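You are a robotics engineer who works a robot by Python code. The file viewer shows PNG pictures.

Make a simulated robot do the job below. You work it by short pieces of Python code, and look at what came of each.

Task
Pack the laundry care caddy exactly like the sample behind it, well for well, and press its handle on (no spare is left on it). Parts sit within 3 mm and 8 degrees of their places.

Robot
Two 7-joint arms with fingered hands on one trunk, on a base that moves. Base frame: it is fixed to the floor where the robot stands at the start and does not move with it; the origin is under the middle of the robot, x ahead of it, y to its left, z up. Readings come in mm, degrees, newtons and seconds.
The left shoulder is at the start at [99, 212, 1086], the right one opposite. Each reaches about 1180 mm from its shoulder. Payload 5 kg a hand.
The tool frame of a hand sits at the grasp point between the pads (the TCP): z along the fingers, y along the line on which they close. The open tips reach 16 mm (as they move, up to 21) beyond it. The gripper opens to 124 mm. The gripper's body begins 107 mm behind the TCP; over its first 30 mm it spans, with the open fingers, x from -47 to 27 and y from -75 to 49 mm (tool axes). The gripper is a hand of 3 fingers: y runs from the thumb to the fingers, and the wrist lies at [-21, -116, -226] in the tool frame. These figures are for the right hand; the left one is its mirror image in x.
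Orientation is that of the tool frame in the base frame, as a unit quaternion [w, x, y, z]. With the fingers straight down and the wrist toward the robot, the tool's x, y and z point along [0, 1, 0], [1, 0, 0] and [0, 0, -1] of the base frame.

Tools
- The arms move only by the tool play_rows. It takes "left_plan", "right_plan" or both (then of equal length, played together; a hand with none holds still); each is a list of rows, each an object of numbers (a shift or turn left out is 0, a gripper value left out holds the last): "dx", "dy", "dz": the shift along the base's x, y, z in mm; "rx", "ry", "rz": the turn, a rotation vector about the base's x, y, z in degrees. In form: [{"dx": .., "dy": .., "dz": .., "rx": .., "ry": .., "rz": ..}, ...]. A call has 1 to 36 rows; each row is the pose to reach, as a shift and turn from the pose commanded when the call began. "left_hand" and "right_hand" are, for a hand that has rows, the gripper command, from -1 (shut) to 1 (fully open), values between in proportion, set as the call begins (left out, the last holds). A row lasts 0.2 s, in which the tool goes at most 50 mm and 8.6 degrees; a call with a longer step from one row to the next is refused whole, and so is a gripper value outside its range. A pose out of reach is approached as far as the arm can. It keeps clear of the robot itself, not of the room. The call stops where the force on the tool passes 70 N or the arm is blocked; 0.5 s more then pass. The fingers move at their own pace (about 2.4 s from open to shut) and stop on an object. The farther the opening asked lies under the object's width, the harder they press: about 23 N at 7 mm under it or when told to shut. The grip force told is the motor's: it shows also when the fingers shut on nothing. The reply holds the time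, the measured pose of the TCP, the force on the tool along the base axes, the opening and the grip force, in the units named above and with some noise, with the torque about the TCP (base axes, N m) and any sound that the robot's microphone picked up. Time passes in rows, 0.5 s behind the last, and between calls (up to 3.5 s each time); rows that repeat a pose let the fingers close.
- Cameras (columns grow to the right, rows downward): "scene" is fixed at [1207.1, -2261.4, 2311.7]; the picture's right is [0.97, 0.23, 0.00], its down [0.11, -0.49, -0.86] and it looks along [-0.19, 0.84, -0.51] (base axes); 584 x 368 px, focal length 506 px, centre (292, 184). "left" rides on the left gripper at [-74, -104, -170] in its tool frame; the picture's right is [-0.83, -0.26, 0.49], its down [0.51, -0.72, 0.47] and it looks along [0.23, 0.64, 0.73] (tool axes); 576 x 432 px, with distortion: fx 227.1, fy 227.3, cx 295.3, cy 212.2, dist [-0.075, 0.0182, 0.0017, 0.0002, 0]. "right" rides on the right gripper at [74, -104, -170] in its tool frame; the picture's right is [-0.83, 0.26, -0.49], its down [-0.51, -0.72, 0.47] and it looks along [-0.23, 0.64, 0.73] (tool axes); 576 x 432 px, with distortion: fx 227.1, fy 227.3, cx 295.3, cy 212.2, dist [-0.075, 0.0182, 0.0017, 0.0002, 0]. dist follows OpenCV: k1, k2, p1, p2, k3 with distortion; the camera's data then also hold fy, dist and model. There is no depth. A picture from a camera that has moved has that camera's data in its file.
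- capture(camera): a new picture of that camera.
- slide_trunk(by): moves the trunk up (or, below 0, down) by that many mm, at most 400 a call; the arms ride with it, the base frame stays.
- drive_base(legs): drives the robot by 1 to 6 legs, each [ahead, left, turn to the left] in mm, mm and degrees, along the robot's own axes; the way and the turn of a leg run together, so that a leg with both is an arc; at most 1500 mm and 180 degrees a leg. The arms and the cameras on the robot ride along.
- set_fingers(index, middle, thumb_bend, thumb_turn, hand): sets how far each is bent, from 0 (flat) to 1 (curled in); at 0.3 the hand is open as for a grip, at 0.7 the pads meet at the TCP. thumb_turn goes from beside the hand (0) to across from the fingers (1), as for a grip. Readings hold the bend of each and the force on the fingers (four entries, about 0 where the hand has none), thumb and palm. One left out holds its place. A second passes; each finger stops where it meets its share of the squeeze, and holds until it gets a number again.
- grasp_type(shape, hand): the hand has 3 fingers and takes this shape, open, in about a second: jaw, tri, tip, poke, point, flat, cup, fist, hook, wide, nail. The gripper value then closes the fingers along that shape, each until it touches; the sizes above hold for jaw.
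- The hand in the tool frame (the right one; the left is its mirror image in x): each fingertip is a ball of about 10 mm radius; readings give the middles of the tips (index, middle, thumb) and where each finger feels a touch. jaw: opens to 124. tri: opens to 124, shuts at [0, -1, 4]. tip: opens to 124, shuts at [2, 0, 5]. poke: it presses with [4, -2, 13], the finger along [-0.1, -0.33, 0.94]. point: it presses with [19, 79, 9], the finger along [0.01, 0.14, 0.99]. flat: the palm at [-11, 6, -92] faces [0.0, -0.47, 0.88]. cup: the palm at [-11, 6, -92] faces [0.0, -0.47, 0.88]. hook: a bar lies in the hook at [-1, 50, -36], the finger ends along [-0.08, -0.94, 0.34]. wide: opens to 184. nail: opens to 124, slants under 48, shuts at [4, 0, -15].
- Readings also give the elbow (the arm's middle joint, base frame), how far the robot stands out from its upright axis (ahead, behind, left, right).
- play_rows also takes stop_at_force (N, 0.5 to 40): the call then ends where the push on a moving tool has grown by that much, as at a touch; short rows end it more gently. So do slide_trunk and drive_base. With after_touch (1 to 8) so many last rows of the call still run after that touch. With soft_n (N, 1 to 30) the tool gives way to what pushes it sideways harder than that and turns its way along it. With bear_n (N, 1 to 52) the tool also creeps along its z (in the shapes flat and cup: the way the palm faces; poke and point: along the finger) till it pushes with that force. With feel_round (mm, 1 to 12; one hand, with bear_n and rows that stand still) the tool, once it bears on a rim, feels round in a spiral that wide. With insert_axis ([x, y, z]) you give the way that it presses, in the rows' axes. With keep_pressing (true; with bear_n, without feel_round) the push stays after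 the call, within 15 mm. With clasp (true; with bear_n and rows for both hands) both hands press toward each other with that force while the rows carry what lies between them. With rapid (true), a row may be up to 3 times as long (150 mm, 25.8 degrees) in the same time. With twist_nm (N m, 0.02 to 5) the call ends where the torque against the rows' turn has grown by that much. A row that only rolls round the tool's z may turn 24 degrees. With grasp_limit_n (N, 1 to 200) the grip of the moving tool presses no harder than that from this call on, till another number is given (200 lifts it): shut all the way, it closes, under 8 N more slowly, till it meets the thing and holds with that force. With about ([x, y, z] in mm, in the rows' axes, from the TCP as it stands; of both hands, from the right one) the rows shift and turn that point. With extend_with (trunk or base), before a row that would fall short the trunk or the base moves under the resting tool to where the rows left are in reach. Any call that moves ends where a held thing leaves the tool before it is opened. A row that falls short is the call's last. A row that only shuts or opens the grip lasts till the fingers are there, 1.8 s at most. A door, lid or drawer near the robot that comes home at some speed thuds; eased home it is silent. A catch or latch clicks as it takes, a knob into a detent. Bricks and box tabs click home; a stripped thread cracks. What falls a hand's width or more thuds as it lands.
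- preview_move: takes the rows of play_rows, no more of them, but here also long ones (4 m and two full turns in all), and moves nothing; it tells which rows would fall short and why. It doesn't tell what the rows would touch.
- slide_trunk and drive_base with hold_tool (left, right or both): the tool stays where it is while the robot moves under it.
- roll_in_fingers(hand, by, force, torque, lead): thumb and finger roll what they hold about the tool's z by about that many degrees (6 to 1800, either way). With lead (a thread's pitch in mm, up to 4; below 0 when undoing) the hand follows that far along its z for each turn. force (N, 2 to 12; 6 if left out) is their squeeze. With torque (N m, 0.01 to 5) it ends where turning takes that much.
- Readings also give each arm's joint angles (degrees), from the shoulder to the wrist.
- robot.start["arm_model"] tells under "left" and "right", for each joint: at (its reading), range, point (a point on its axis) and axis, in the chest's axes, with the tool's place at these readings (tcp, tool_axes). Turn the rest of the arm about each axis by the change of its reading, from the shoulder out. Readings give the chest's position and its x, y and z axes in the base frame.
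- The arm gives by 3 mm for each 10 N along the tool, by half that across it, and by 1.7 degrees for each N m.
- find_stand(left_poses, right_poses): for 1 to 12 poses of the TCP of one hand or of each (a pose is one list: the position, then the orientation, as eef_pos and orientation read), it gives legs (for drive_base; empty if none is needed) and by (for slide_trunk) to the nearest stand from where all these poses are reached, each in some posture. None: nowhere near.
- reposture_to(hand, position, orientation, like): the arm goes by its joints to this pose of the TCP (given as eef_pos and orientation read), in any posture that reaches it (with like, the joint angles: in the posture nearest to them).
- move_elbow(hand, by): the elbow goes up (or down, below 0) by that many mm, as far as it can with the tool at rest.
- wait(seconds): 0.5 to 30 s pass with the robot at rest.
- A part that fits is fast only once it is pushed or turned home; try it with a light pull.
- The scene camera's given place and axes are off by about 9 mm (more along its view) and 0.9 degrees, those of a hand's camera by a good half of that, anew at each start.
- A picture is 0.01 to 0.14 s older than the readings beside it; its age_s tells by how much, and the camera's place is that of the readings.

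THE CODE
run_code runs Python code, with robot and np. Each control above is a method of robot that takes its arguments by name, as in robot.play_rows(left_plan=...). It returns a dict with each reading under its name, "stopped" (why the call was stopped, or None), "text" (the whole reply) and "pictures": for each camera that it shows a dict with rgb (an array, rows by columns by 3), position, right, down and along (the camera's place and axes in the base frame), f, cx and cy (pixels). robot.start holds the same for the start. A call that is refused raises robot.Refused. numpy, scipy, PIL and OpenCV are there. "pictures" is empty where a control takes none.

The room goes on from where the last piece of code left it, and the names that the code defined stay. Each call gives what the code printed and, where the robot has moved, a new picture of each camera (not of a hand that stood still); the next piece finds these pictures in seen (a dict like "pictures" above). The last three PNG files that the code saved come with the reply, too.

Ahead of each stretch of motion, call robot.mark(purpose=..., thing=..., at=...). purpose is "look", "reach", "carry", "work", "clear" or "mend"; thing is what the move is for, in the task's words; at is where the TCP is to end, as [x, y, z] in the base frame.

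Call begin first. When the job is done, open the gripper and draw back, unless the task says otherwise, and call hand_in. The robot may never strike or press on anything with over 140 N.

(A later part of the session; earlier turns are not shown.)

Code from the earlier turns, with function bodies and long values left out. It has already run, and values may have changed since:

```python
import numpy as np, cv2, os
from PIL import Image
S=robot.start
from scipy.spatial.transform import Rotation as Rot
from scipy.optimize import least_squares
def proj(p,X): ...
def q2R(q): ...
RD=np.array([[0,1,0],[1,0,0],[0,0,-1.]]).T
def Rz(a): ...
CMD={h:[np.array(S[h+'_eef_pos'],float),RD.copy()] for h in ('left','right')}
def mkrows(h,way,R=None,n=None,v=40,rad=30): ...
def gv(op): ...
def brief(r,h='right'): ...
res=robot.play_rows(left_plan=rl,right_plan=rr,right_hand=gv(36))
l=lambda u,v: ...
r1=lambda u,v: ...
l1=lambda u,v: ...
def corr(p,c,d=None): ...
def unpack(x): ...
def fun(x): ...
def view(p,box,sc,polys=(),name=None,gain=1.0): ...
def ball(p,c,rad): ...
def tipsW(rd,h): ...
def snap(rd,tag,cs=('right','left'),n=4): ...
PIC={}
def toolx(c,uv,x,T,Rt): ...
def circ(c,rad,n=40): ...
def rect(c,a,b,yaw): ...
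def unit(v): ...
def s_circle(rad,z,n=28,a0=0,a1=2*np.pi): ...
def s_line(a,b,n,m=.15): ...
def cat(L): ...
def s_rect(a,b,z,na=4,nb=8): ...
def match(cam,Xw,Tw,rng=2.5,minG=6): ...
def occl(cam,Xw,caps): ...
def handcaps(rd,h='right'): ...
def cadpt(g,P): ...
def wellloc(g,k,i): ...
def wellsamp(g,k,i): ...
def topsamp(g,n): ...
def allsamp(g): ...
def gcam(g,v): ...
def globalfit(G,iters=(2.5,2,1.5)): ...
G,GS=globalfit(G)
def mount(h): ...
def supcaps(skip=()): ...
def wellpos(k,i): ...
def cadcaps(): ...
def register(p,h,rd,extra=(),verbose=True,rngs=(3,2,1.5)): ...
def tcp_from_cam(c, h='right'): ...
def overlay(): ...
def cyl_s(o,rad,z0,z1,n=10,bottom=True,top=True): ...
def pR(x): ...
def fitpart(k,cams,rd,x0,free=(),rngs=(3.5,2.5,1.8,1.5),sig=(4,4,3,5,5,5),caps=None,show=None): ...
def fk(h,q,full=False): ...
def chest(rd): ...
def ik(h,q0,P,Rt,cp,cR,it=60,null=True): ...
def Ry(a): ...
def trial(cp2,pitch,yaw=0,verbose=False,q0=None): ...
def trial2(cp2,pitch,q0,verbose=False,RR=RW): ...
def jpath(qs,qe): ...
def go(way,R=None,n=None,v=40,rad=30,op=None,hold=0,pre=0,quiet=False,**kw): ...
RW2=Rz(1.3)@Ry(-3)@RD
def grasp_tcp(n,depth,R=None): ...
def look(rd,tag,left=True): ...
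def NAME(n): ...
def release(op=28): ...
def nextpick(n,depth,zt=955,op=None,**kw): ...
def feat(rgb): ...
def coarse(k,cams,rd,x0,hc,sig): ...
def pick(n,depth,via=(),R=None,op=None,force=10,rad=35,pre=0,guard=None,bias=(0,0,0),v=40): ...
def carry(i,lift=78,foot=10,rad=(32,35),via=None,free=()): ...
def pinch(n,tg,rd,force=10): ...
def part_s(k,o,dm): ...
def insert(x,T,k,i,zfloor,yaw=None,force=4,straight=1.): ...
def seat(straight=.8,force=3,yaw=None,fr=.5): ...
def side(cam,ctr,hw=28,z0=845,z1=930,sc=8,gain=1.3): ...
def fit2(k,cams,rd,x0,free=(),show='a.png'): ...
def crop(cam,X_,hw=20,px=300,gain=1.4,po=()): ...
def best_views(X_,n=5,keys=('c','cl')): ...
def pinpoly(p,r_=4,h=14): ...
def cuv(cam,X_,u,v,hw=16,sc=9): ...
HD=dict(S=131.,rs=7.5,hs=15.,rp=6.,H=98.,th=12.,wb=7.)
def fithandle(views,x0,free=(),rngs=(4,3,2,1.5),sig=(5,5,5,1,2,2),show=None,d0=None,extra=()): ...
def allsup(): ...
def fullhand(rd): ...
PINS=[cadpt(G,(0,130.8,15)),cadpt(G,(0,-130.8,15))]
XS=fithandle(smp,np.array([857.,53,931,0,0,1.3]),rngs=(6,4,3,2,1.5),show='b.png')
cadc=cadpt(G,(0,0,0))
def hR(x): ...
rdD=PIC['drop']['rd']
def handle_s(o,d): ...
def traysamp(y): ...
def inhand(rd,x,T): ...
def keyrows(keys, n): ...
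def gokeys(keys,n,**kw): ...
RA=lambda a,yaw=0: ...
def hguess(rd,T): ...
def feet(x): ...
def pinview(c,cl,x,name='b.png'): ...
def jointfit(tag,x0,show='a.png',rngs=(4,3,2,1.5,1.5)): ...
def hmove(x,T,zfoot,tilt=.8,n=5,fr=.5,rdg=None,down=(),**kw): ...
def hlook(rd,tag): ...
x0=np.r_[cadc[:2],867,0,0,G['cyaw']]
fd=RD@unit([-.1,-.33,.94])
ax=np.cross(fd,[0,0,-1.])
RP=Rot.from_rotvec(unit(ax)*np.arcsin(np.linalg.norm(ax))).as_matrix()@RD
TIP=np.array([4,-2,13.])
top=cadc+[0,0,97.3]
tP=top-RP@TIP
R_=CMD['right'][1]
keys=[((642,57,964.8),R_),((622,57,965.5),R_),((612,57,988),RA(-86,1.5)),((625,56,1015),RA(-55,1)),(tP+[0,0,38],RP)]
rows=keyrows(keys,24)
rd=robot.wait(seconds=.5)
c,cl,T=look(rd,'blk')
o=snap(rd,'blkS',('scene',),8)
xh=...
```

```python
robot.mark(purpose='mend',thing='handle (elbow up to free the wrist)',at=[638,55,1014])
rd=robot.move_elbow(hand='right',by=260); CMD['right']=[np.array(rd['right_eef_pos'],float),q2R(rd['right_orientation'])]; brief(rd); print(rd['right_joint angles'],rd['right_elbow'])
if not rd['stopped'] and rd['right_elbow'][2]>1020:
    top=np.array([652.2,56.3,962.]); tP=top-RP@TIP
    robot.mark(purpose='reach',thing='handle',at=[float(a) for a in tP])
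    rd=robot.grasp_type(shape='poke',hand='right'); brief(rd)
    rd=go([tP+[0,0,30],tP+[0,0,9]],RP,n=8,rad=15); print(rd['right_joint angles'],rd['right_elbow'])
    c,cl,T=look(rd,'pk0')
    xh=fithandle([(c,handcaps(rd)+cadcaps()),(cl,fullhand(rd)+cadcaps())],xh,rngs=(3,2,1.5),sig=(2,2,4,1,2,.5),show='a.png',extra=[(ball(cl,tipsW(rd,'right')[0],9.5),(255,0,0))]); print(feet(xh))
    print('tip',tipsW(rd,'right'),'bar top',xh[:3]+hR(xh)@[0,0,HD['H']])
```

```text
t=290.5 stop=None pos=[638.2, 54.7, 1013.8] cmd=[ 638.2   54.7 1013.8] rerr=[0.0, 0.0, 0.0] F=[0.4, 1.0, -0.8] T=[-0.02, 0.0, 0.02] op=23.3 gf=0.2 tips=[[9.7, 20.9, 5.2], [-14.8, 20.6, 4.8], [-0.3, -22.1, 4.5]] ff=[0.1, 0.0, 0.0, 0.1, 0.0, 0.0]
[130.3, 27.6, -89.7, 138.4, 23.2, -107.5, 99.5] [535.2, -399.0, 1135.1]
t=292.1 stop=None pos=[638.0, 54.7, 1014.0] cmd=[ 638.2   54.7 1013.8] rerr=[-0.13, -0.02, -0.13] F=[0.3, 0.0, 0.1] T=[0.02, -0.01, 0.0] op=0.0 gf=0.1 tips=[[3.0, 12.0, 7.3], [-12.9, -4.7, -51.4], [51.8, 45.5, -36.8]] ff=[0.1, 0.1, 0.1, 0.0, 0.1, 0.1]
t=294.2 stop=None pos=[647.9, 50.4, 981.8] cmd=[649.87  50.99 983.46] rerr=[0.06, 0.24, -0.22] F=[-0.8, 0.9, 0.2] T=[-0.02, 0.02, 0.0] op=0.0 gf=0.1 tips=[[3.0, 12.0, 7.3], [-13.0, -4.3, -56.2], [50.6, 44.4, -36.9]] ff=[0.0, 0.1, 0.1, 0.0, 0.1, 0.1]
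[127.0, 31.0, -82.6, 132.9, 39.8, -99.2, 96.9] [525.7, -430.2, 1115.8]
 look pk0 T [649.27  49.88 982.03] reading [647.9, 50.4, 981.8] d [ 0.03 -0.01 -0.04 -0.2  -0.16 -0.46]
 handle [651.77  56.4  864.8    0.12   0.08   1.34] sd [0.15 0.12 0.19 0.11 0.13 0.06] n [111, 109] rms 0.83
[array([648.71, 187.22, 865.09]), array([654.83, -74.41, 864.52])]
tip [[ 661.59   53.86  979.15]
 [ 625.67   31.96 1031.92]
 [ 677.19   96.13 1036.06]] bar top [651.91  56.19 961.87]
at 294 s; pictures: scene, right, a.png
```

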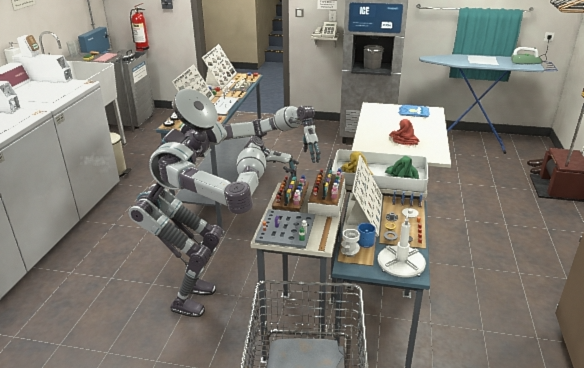

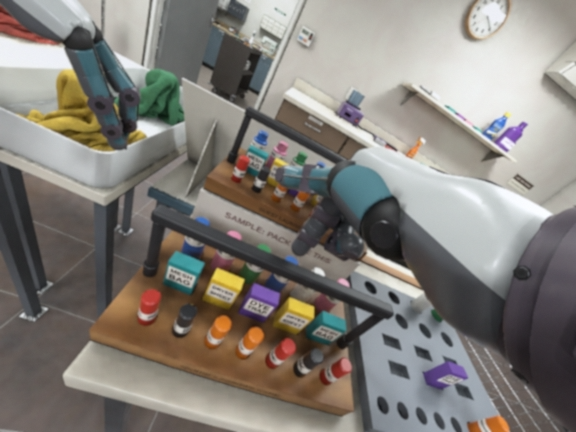

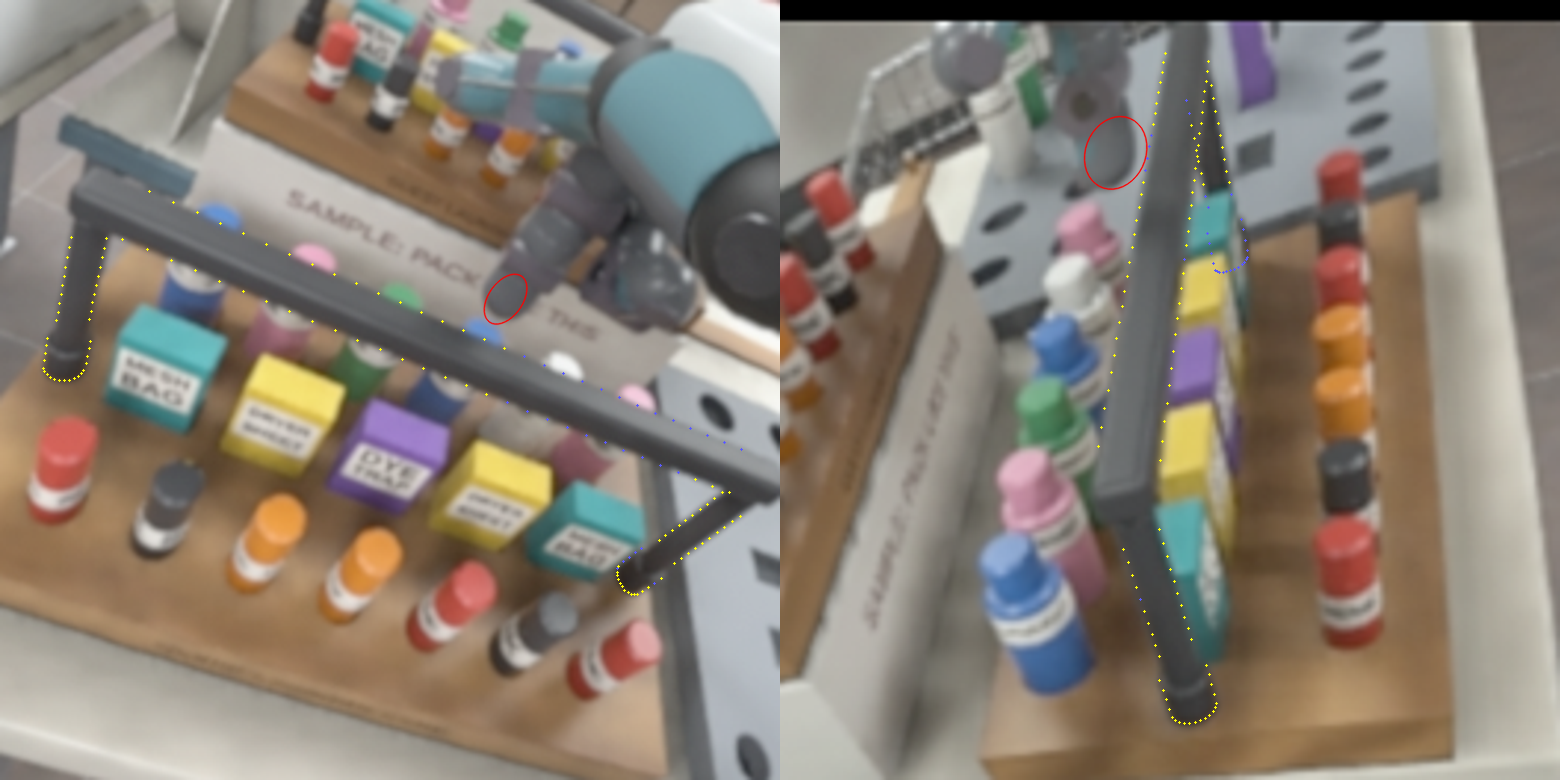

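```python
def sounds(rd):
    print('   ',[l_ for l_ in rd['text'].split('\n') if not l_.startswith(('left_','right_','left joints','right joints','trunk','robot x','stands','chest','t:'))])
xh0=xh.copy()
p0=CMD['right'][0].copy(); tg=p0+[-10.8,2.4,-7.2]
robot.mark(purpose='work',thing='handle',at=[float(tg[0]),float(tg[1]),float(tg[2]-3)])
rd=go([p0+[-10.8,2.4,-2.5],tg],n=5,rad=5); print(tipsW(rd,'right')[0])
rd=robot.play_rows(right_plan=[dict(dx=0.)]*9,bear_n=25); brief(rd); print(rd.get('right_touch'),rd.get('right_mean force'),tipsW(rd,'right')[0]); sounds(rd)
CMD['right'][0]=np.array(rd['right_eef_pos'],float)
c,cl,T=look(rd,'pk1')
xh=fithandle([(c,handcaps(rd)+cadcaps()),(cl,fullhand(rd)+cadcaps())],xh,rngs=(3,2,1.5),sig=(2,2,4,1,2,.5),show='a.png'); print(feet(xh))
Image.fromarray(np.hstack([crop(PIC[t]['cl'],PINS[0]-[0,0,5],16,600,po=[(circ(PINS[0]-[0,0,15],7.3),(255,0,0))]) for t in ('pk0','pk1')])).save('b.png')
```

```text
t=295.8 stop=None pos=[637.9, 54.2, 974.4] cmd=[639.07  53.39 976.26] rerr=[0.06, 0.24, -0.22] F=[-0.4, -1.1, 0.0] T=[-0.01, 0.04, 0.02] op=0.0 gf=0.1 tips=[[1.4, 14.0, 6.6], [-13.0, -4.3, -56.2], [51.1, 45.0, -36.0]] ff=[0.0, 0.0, 0.0, 0.1, 0.1, 0.0]
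[653.27  55.96 972.9 ]
t=298.1 stop=None pos=[640.0, 52.3, 971.6] cmd=[639.07  53.39 976.26] rerr=[0.51, -1.15, -0.47] F=[11.9, -0.5, 25.8] T=[0.07, -0.39, -0.02] op=0.0 gf=0.0 tips=[[2.8, 10.2, 6.2], [-13.0, -4.3, -56.2], [51.8, 45.9, -37.0]] ff=[25.9, 0.1, 0.0, 0.0, 0.1, 0.0]
[[1.7, 8.2, 11.4], None, None] [5.18, -0.37, 20.55] [651.69  55.46 969.68]
    ['heard: snap', 'stops so far: 1']
 look pk1 T [642.63  52.1  970.52] reading [640.0, 52.3, 971.6] d [ 0.01  0.   -0.03  0.32 -0.27 -0.84]
 handle [652.27  56.28 864.45   0.18   0.22   1.36] sd [0.15 0.12 0.17 0.1  0.14 0.05] n [109, 105] rms 0.84
[array([649.16, 187.1 , 864.86]), array([655.38, -74.53, 864.03])]
at 298 s; pictures: scene, right, a.png, b.png
```

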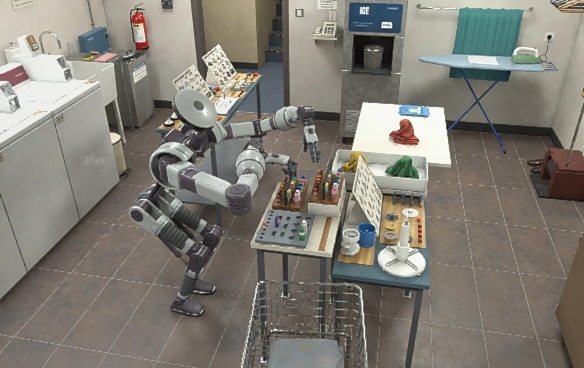

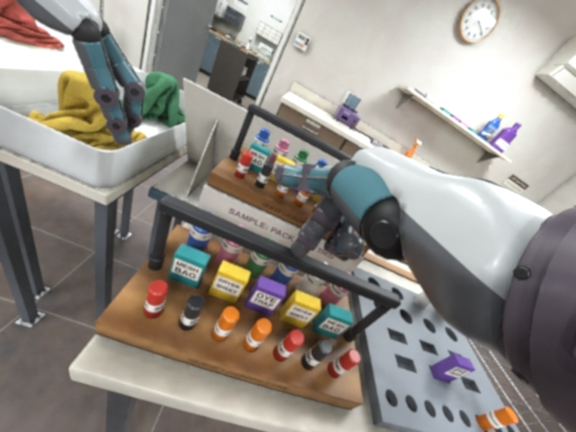

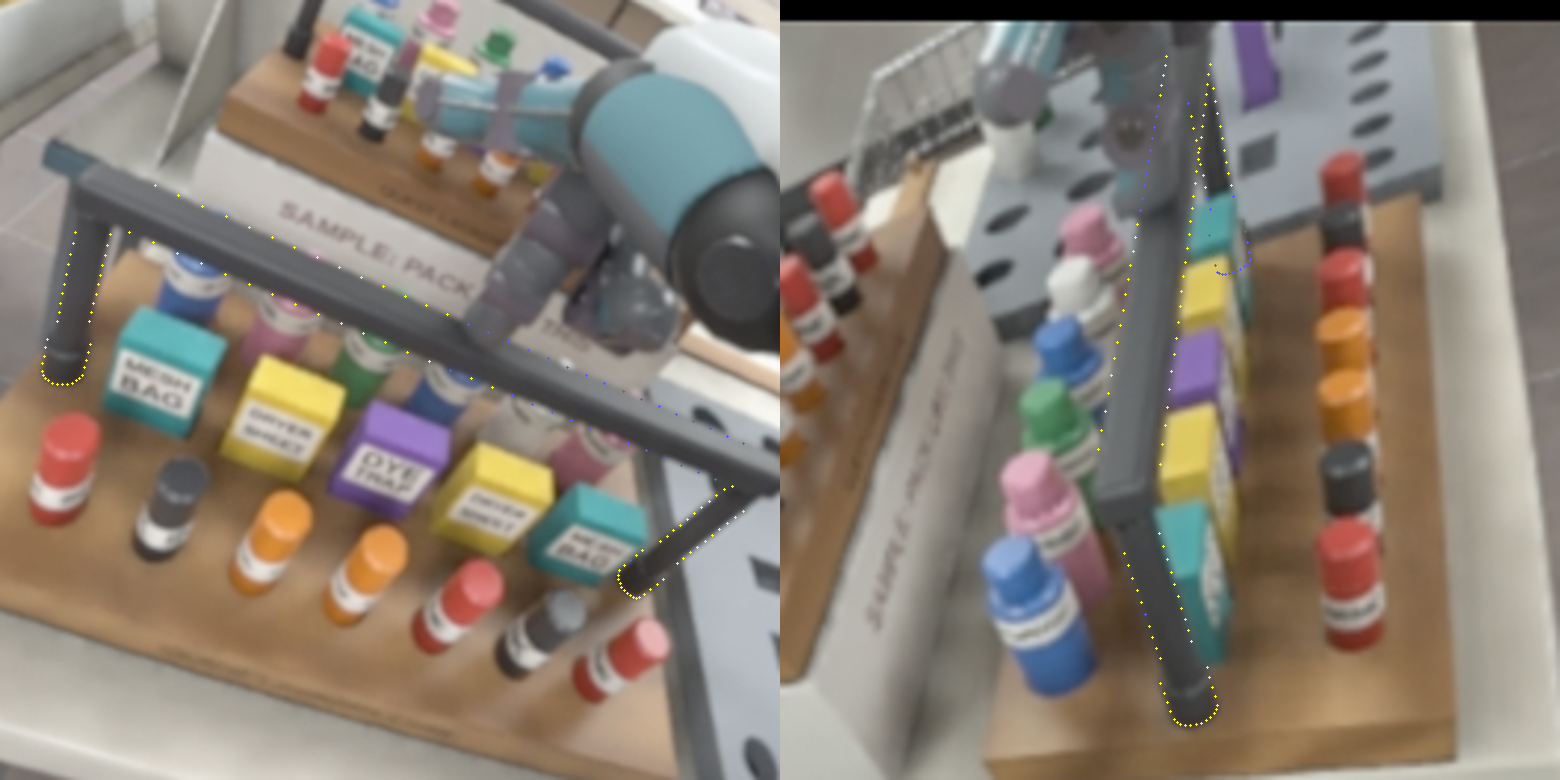

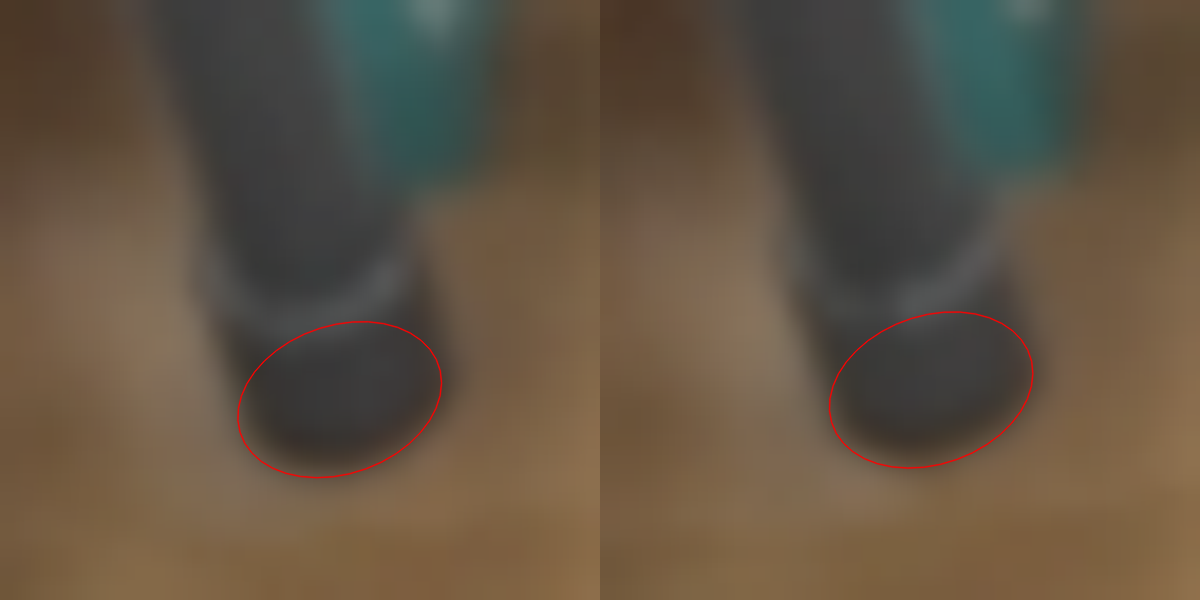

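```python
rd=robot.play_rows(right_plan=[dict(dx=a) for a in (.5,1.,1.5,2.,2.,2.,2.,2.,2.)],bear_n=36); brief(rd); print(rd.get('right_touch'),rd.get('right_mean force'),tipsW(rd,'right')[0]); sounds(rd)
CMD['right'][0]=np.array(rd['right_eef_pos'],float)
c,cl,T=look(rd,'pk2')
xh=fithandle([(c,handcaps(rd)+cadcaps()),(cl,fullhand(rd)+cadcaps())],xh,rngs=(3,2,1.5),sig=(2,2,4,1,2,.5)); print(feet(xh))
# the sample, measured the same way
sv=[(gcam(G,'L1'),handcaps(res,'left')),(PIC['drop']['c'],fullhand(rdD)),(PIC['pk0']['c'],fullhand(PIC['pk0']['rd'])),(PIC['hg']['c'],[]),(gcam(G,'R1'),fullhand(res)),(gcam(G,'L0'),handcaps(S,'left')),(gcam(G,'R0'),fullhand(S))]
xs=fithandle(sv,XS[:6],rngs=(2.5,2,1.5))
def smpedge(y):
    X_,T_=s_rect(G['LX'],G['LY'],0,14,24); return X_@Rz(y[3]).T+y[:3],T_@Rz(y[3]).T
y=np.array([855.5,52.3,932.5,1.3]); sv2=[s_ for s_ in sv if s_ is not sv[2]]
for rng in (3,2,1.5):
    Xw,Tw=smpedge(y); M=[match(c_,Xw,Tw,rng) for c_,_ in sv2]; front=(Xw[:,0]<880)
    y=least_squares(lambda y:np.concatenate([((proj(c_,smpedge(y)[0])-m)*n_).sum(1)*w*front*~occl(c_,Xw,cp_)/.4 for (c_,cp_),(m,n_,w) in zip(sv2,M)]),y,loss='cauchy').x
print('sample top',y,'its handle foot above top',xs[2]-y[2],'mine',xh[2]-G['cz'])
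```

```text
t=300.5 stop=None pos=[645.0, 52.1, 971.6] cmd=[640.   52.3 971.6] rerr=[0.69, -1.48, -0.53] F=[13.4, 0.2, 36.6] T=[0.14, -0.44, -0.05] op=0.0 gf=0.1 tips=[[2.3, 7.5, 6.4], [-13.0, -4.3, -56.2], [51.0, 43.2, -36.0]] ff=[35.6, 0.1, 0.0, 0.0, 0.1, 0.0]
[[3.2, 5.8, 11.1], None, None] [14.24, -0.27, 35.79] [654.26  54.85 968.56]
    ['stops so far: 1']
 look pk2 T [644.95  51.46 970.7 ] reading [645.0, 52.1, 971.6] d [ 0.02 -0.01 -0.04  0.59 -0.05 -1.01]
 handle [652.3   56.38 864.59   0.12   0.21   1.33] sd [0.15 0.12 0.18 0.1  0.14 0.05] n [106, 104] rms 0.79
[array([649.26, 187.19, 864.88]), array([655.33, -74.43, 864.3 ])]
 handle [854.69  52.88 934.78   0.21   0.25   1.58] sd [0.15 0.1  0.12 0.06 0.14 0.04] n [112, 135, 76, 44, 60, 86, 49] rms 1.14
sample top [856.12  53.23 932.3    1.11] its handle foot above top 2.479942382514423 mine 1.5286736871192943
at 300 s; pictures: scene
```

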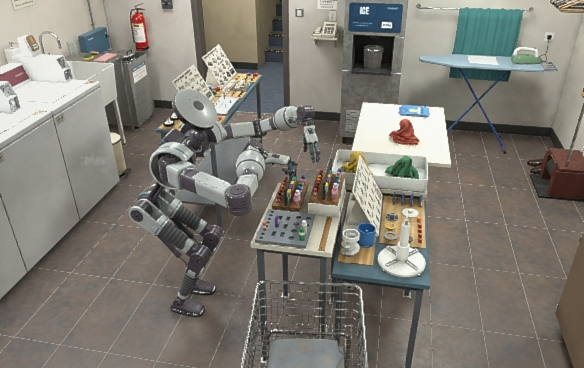

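```python
p0=CMD['right'][0].copy()
way=[p0+np.array([0,0,60.]),np.array([640,-70,1075.])]
rows,e=mkrows('right',way,RW2,None,30,30)
for r in rows: print({k:round(v,1) for k,v in r.items()})
print(robot.preview_move(right_plan=rows)['text'])
```

```text
{'dx': 0.0, 'dy': 0.0, 'dz': 4.5, 'rx': -0.1, 'ry': 0.4, 'rz': 0.0}
{'dx': 0.0, 'dy': 0.0, 'dz': 17.4, 'rx': -0.6, 'ry': 1.5, 'rz': 0.1}
{'dx': -0.0, 'dy': -0.5, 'dz': 37.6, 'rx': -1.2, 'ry': 3.3, 'rz': 0.2}
{'dx': -0.5, 'dy': -11.4, 'dz': 60.0, 'rx': -2.1, 'ry': 5.6, 'rz': 0.4}
{'dx': -1.5, 'dy': -36.2, 'dz': 72.9, 'rx': -3.0, 'ry': 8.1, 'rz': 0.6}
{'dx': -2.6, 'dy': -62.7, 'dz': 82.3, 'rx': -3.9, 'ry': 10.6, 'rz': 0.7}
{'dx': -3.5, 'dy': -86.7, 'dz': 90.8, 'rx': -4.8, 'ry': 12.9, 'rz': 0.9}
{'dx': -4.3, 'dy': -105.7, 'dz': 97.6, 'rx': -5.4, 'ry': 14.7, 'rz': 1.0}
{'dx': -4.8, 'dy': -117.9, 'dz': 101.9, 'rx': -5.9, 'ry': 15.8, 'rz': 1.1}
{'dx': -5.0, 'dy': -122.1, 'dz': 103.4, 'rx': -6.0, 'ry': 16.2, 'rz': 1.1}
every row is in reach
right fingertips at the last pose, as now bent (base frame): [[644.0, -66.0, 1052.0], [629.0, -82.0, 1113.0], [677.0, -17.0, 1096.0]]
at 300 s; pictures: scene
```

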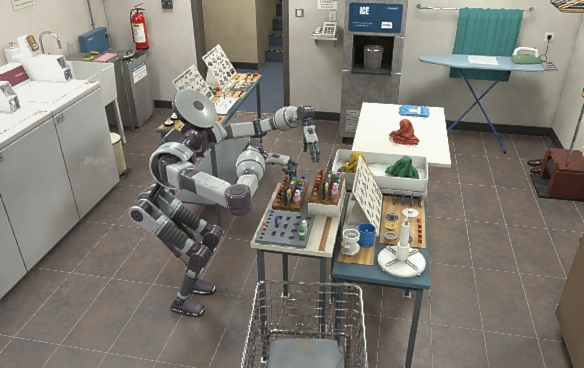

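```python
robot.mark(purpose='clear', thing='handle', at=[640,-70,1075])
rd=go(way,RW2,v=30)
rd=robot.grasp_type(shape='jaw',hand='right')
print(rd['text'])
```

```text
t=303.0 stop=None pos=[637.1, -67.8, 1057.7] cmd=[ 640.  -70. 1075.] rerr=[0.21, 0.0, 0.0] F=[-0.2, -0.3, 0.2] T=[0.02, 0.02, -0.01] op=0.0 gf=0.0 tips=[[2.3, 7.5, 6.4], [-13.0, -4.3, -56.2], [51.8, 44.4, -36.6]] ff=[0.0, 0.0, 0.0, 0.0, 0.1, 0.0]
t: 303.9
left_eef_pos: [699.1, 360.5, 951.4]
left_orientation: [0.003, 0.953, 0.303, 0.001]
left_force: [0.0, 0.1, 0.3]
left_torque: [0.0, 0.01, -0.01]
left_opening: 123.7
left_gripper_force: 0.0
left_shape: jaw
left_bend: [0.3, 0.3, 0.3, 0.97]
left_finger forces: [0.1, 0.0, 0.0, 0.0, 0.0, 0.1]
left_fingertips: [[-9.2, 71.6, 4.5], [16.2, 72.3, 4.8], [0.0, -71.3, 2.5]]
left_joint angles: [84.3, 62.8, -26.2, 105.6, 93.2, -84.5, -22.0]
left_elbow: [292.0, 628.5, 969.5]
right_eef_pos: [636.6, -67.8, 1057.8]
right_orientation: [0.017, 0.699, 0.715, 0.02]
right_force: [-0.3, 0.0, 0.0]
right_torque: [0.0, 0.0, -0.03]
right_opening: 47.3
right_gripper_force: 0.1
right_shape: jaw
right_bend: [0.33, 0.36, 0.0, 0.0]
right_finger forces: [0.0, 0.1, 0.1, 0.0, 0.0, 0.1]
right_fingertips: [[7.4, 66.5, 5.7], [-15.0, 62.4, 4.5], [55.6, 48.3, -42.9]]
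right_joint angles: [131.3, 43.3, -70.5, 128.5, 67.9, -99.8, 78.0]
right_elbow: [463.4, -515.8, 1150.1]
trunk travel left (down, up): [-286.0, 278.0]
robot x, y, heading: [0.9, 0.5, -0.2]
stands out: [776.0, 295.0, 723.0, 602.0]
chest position: [79.7, -0.4, 1111.6]
chest axes: [[0.814, 0.0, -0.5808], [0.0, 1.0, 0.0], [0.5808, 0.0, 0.814]]
stops so far: 1
at 304 s; pictures: scene, right
```

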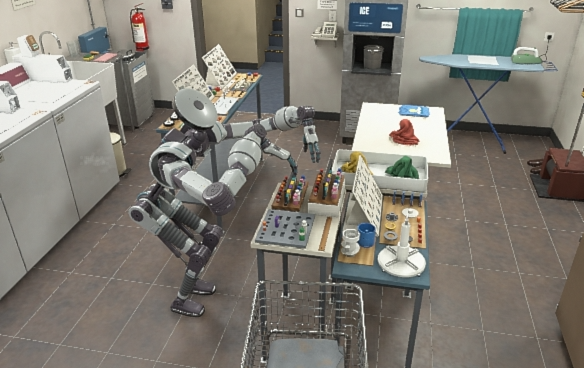

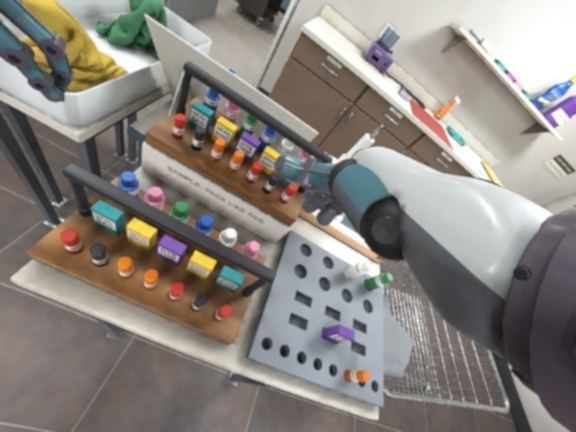

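```python
rd=robot.wait(seconds=1.0)
print({k:rd[k] for k in rd if k.startswith('right_') and k in('right_opening','right_bend','right_fingertips','right_eef_pos','right_force')})
from PIL import Image
pr=robot.capture(camera='right')['pictures']['right']
pl=robot.capture(camera='left')['pictures']['left']
ps=robot.capture(camera='scene')['pictures']['scene']
def sv(p,box,s,name):
    im=Image.fromarray(np.asarray(p['rgb']).astype('uint8')).crop(box)
    im.resize((im.width*s,im.height*s),Image.LANCZOS).save(name)
sv(pr,(10,40,410,420),3,'fin_r.png')
sv(pl,(0,0,576,432),2,'fin_l.png')
sv(ps,(240,150,370,260),8,'fin_s.png')
```

```text
{'right_eef_pos': [636.3, -67.7, 1056.9], 'right_force': [-1.0, 0.4, 0.3], 'right_opening': 52.9, 'right_bend': [0.3, 0.3, 0.0, 0.0], 'right_fingertips': [[8.5, 69.6, 3.8], [-16.1, 71.1, 5.2], [55.6, 48.3, -42.9]]}
at 307 s; pictures: scene, right, fin_r.png, fin_l.png, fin_s.png
```

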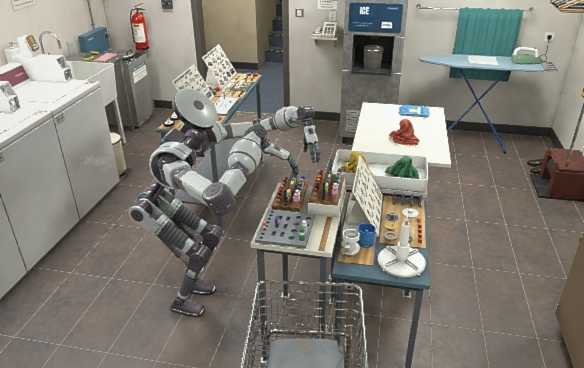

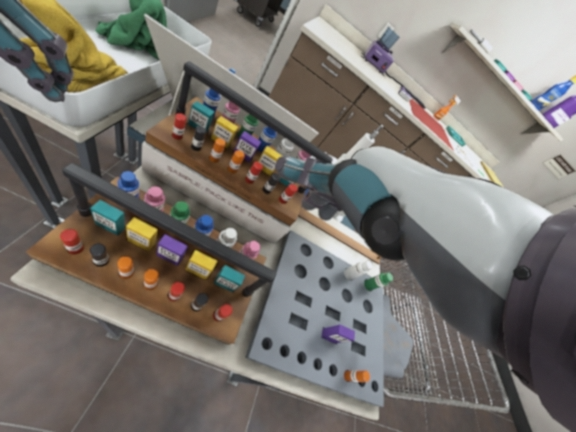

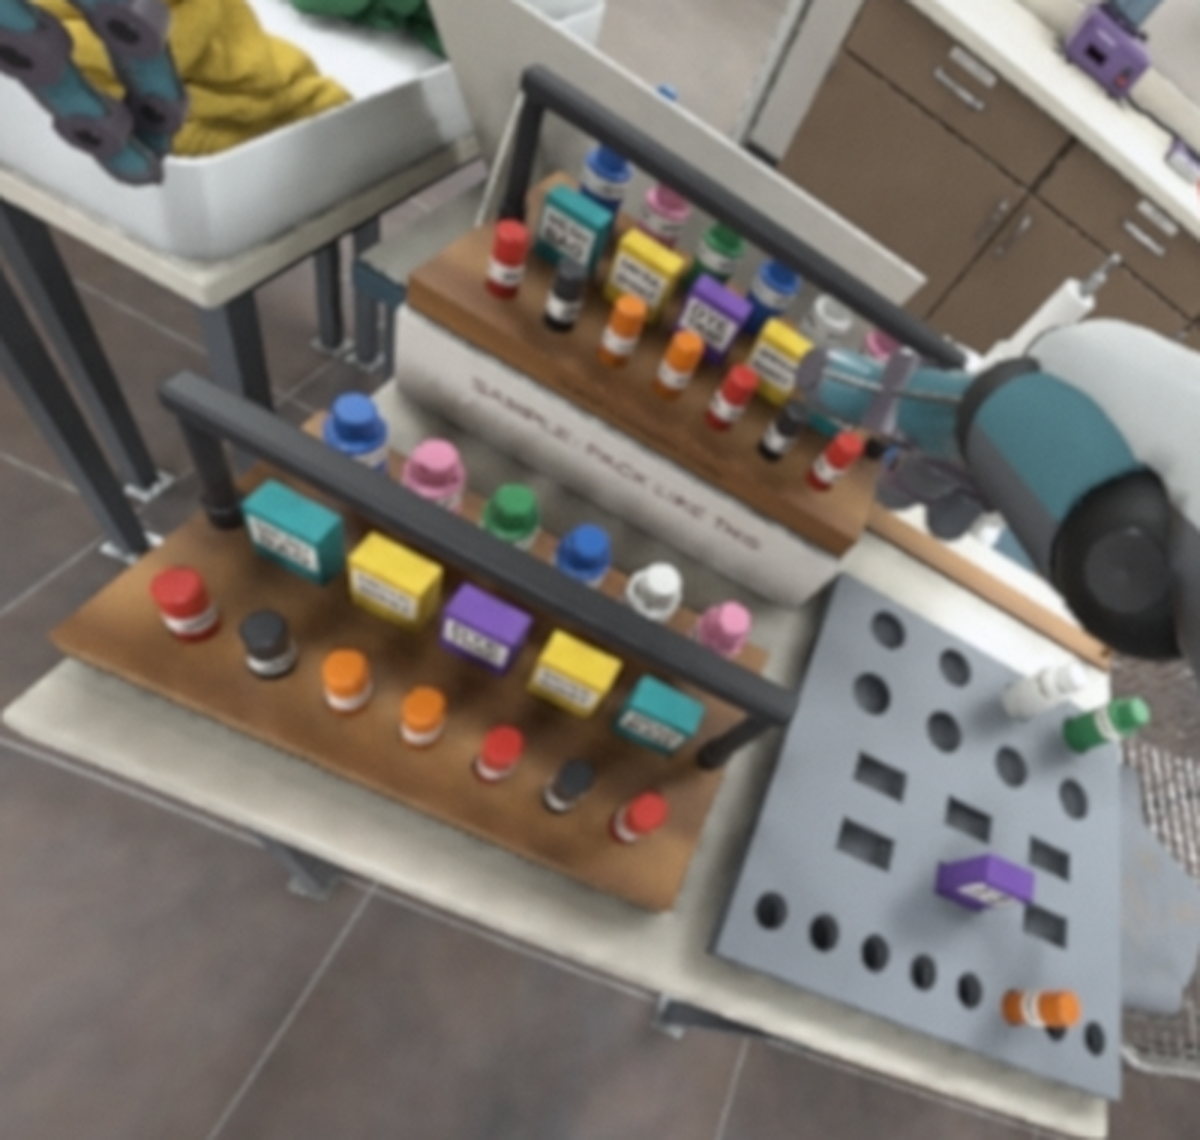

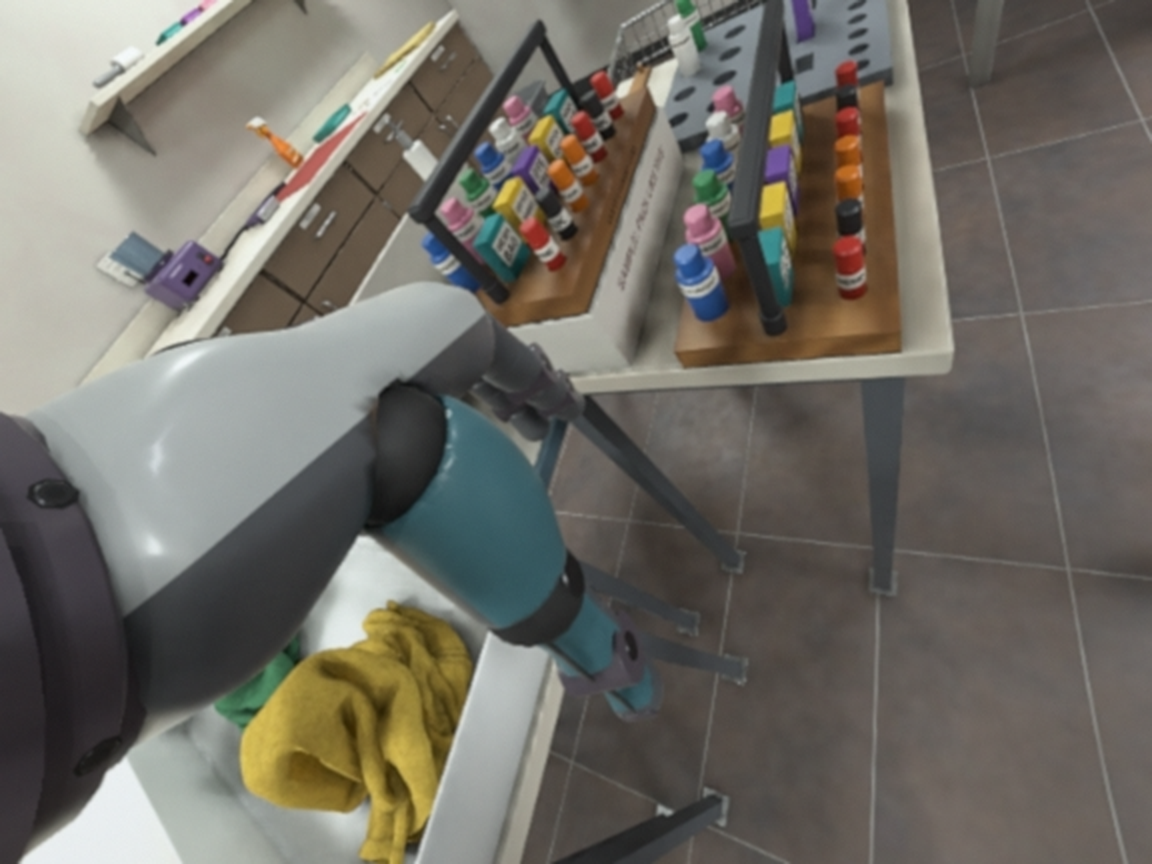

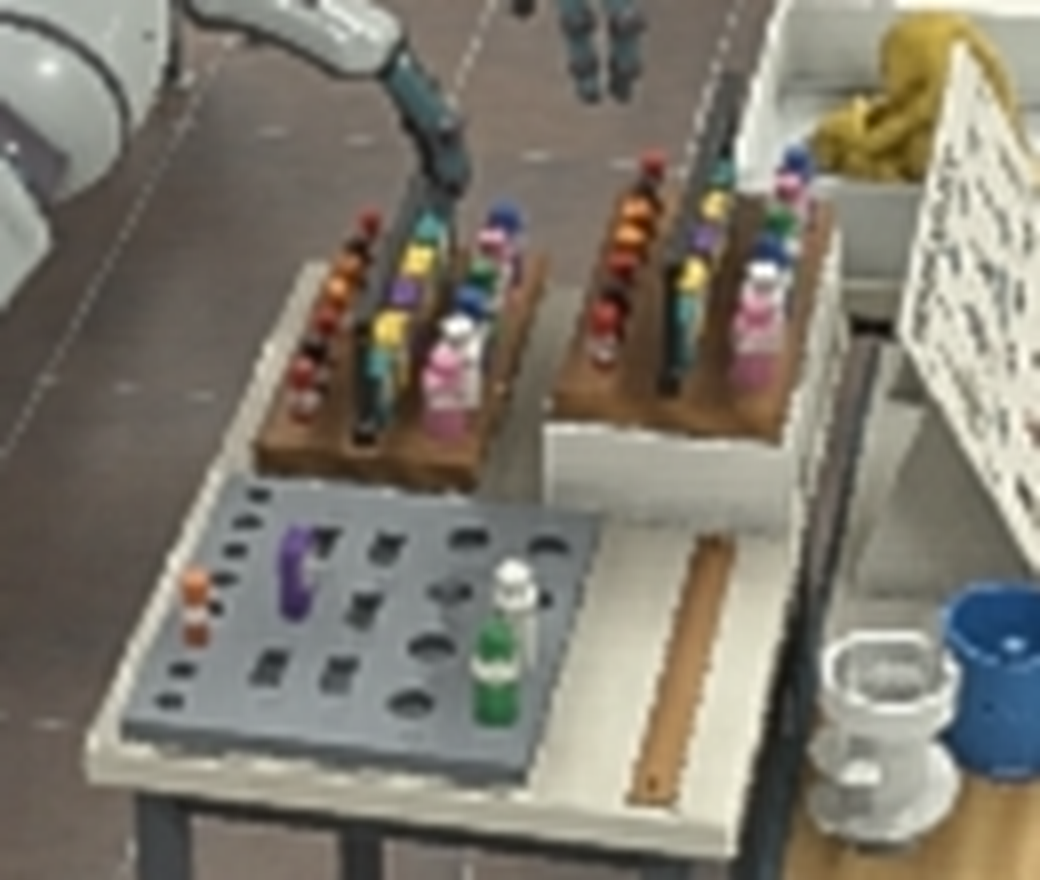

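```python
CMD['right'][0]=np.array(rd['right_eef_pos'],float)
robot.mark(purpose='clear', thing='handle', at=[630,-130,1075])
rows,e=mkrows('right',[np.array([630,-130,1075.])],RW2,None,15,30)
rows=rows+[rows[-1]]*2
pv=robot.preview_move(right_plan=rows)['text']; print(pv)
if pv.startswith('every'):
    rd=robot.play_rows(right_plan=rows,right_hand=1.0)
    CMD['right']=e
    print(rd['text'])
```

```text
every row is in reach
right fingertips at the last pose, as now bent (base frame): [[700.0, -121.0, 1075.0], [701.0, -146.0, 1074.0], [674.0, -75.0, 1120.0]]
t: 309.5
left_eef_pos: [699.0, 360.6, 951.5]
left_orientation: [0.003, 0.953, 0.303, 0.001]
left_force: [0.4, -0.1, -0.1]
left_mean force: [-0.29, 0.08, 0.1]
left_torque: [0.01, -0.01, -0.01]
left_opening: 123.7
left_gripper_force: 0.0
left_shape: jaw
left_bend: [0.3, 0.3, 0.3, 0.97]
left_finger forces: [0.0, 0.0, 0.0, 0.1, 0.0, 0.0]
left_fingertips: [[-9.2, 71.6, 4.5], [16.2, 72.3, 4.8], [0.0, -71.3, 2.5]]
left_joint angles: [85.0, 62.9, -26.2, 105.7, 93.4, -84.9, -21.7]
left_elbow: [293.7, 632.8, 965.9]
right_eef_pos: [630.0, -131.0, 1075.9]
right_orientation: [0.017, 0.699, 0.715, 0.02]
right_force: [-0.4, -0.1, 0.1]
right_mean force: [0.02, -0.2, 0.21]
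right_torque: [0.03, 0.0, 0.01]
right_opening: 53.2
right_gripper_force: 0.2
right_shape: jaw
right_bend: [0.3, 0.3, 0.0, 0.0]
right_finger forces: [0.1, 0.0, 0.0, 0.1, 0.0, 0.0]
right_fingertips: [[8.8, 70.3, 3.7], [-16.1, 71.1, 5.2], [58.4, 49.1, -45.1]]
right_joint angles: [132.7, 51.4, -68.0, 129.8, 72.0, -98.1, 72.1]
right_elbow: [417.9, -567.0, 1146.9]
right joints allow a turn about the tool's z of: [100.0, -230.0]
trunk travel left (down, up): [-286.0, 278.0]
robot x, y, heading: [0.9, 0.5, -0.2]
stands out: [776.0, 296.0, 723.0, 652.0]
chest position: [80.8, -0.9, 1105.8]
chest axes: [[0.8118, 0.0, -0.5839], [0.0, 1.0, 0.0], [0.5839, 0.0, 0.8118]]
stops so far: 1
at 310 s; pictures: scene, right
```

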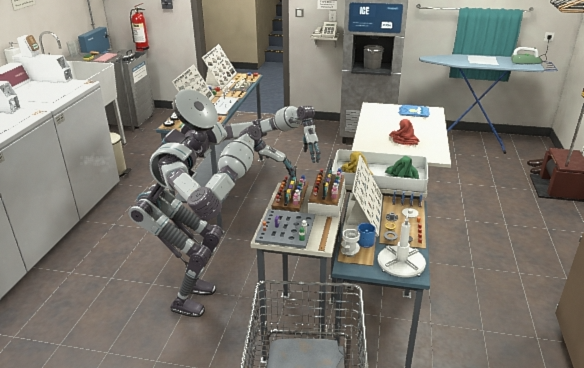

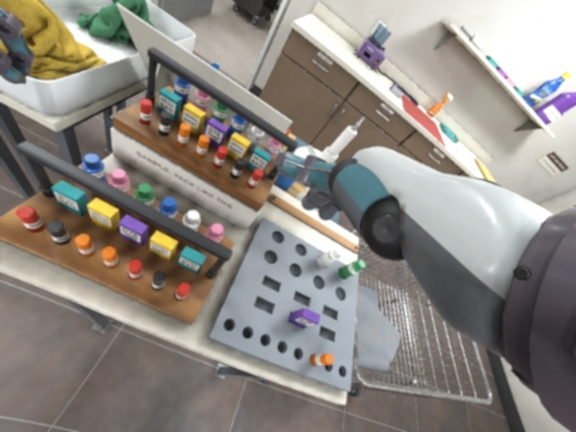

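```python
robot.mark(purpose='clear', thing='handle', at=[630,-130,1075])
rd=robot.set_fingers(thumb_bend=0.3, thumb_turn=1.0, hand='right')
print({k:rd[k] for k in rd if k.startswith('right_')}, rd['stopped'])
```

```text
{'right_eef_pos': [630.1, -131.1, 1075.7], 'right_orientation': [0.017, 0.699, 0.715, 0.02], 'right_force': [0.2, 0.1, 0.1], 'right_mean force': [-0.16, 0.05, 0.0], 'right_torque': [0.01, 0.03, 0.01], 'right_opening': 84.0, 'right_gripper_force': 0.0, 'right_shape': 'fingers', 'right_bend': [0.3, 0.3, 0.32, 0.37], 'right_finger forces': [0.0, 0.0, 0.0, 0.0, 0.0, 0.1], 'right_fingertips': [[8.8, 70.3, 3.7], [-16.1, 71.1, 5.2], [82.4, 8.8, -23.3]], 'right_joint angles': [132.7, 51.4, -68.0, 129.8, 72.0, -98.1, 72.1], 'right_elbow': [417.9, -567.0, 1146.9]} None
at 311 s; pictures: scene, right
```

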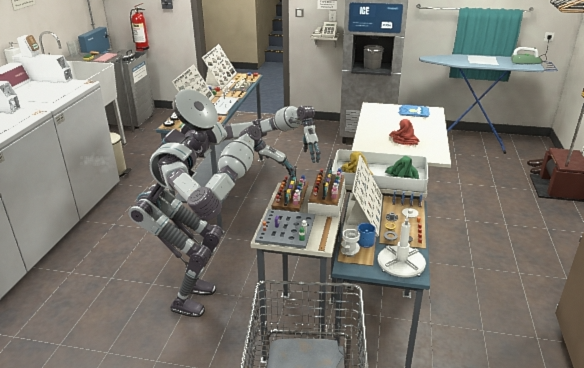

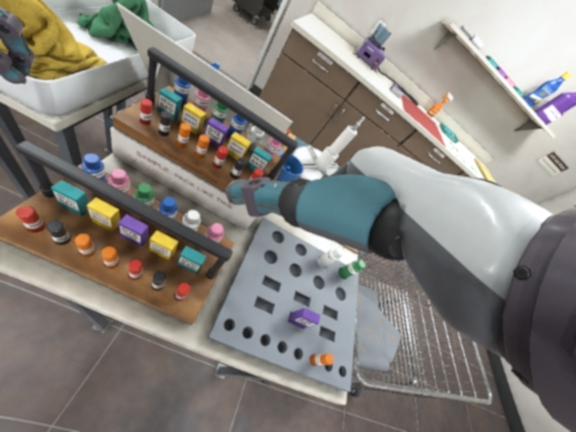

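```python
rd=robot.wait(seconds=1.5)
print({k:rd[k] for k in ('right_opening','right_bend','right_fingertips','right_eef_pos','right_force','right_finger forces')})
pr=robot.capture(camera='right')['pictures']['right']
pl=robot.capture(camera='left')['pictures']['left']
sv(pr,(0,40,380,400),3,'fin_r.png')
sv(pl,(190,0,490,200),4,'fin_l.png')
```

```text
{'right_opening': 114.8, 'right_bend': [0.3, 0.3, 0.32, 0.5], 'right_fingertips': [[8.8, 70.3, 3.7], [-16.1, 71.1, 5.2], [81.4, -35.9, -13.7]], 'right_eef_pos': [630.1, -131.1, 1075.7], 'right_force': [-0.7, -0.6, 0.1], 'right_finger forces': [0.1, 0.0, 0.0, 0.1, 0.0, 0.0]}
at 312 s; pictures: scene, right, fin_r.png, fin_l.png
```

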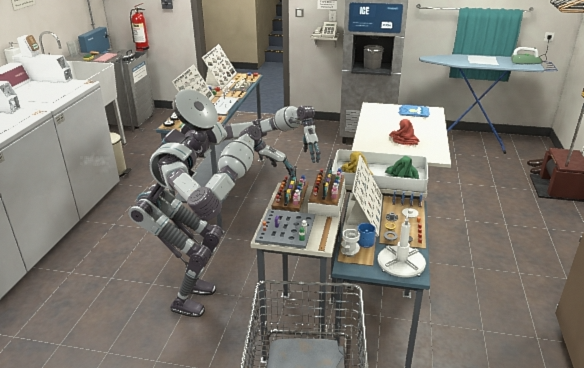

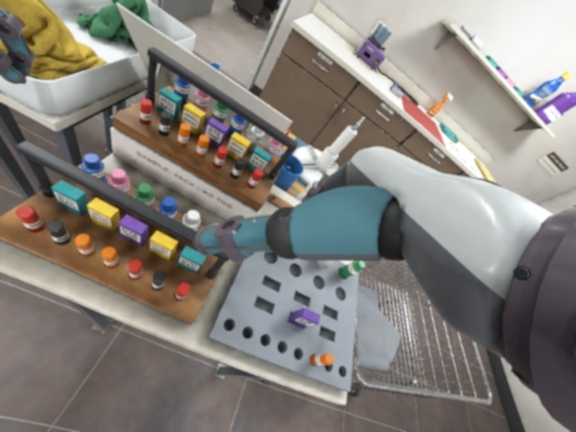

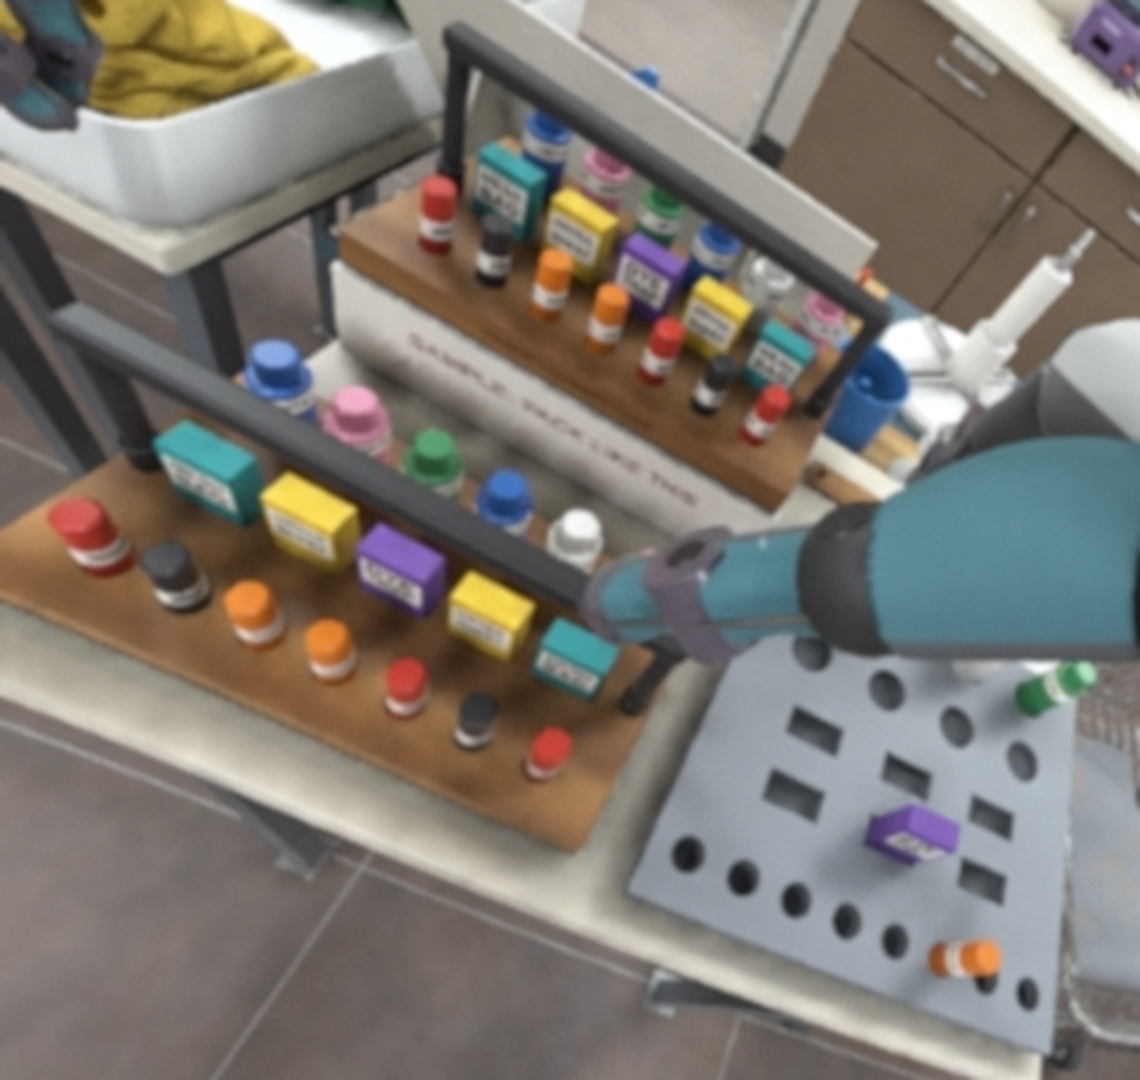

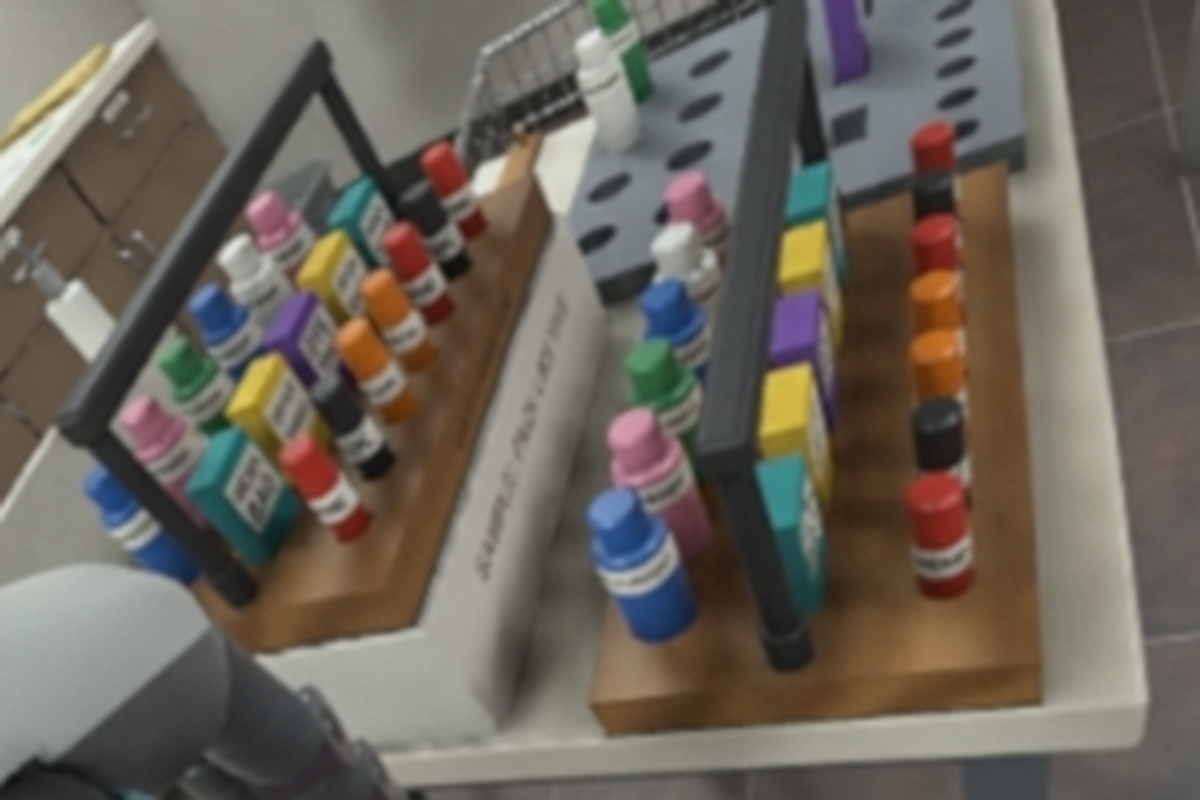

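Request:
hand_in()

```text
Handed in.
```

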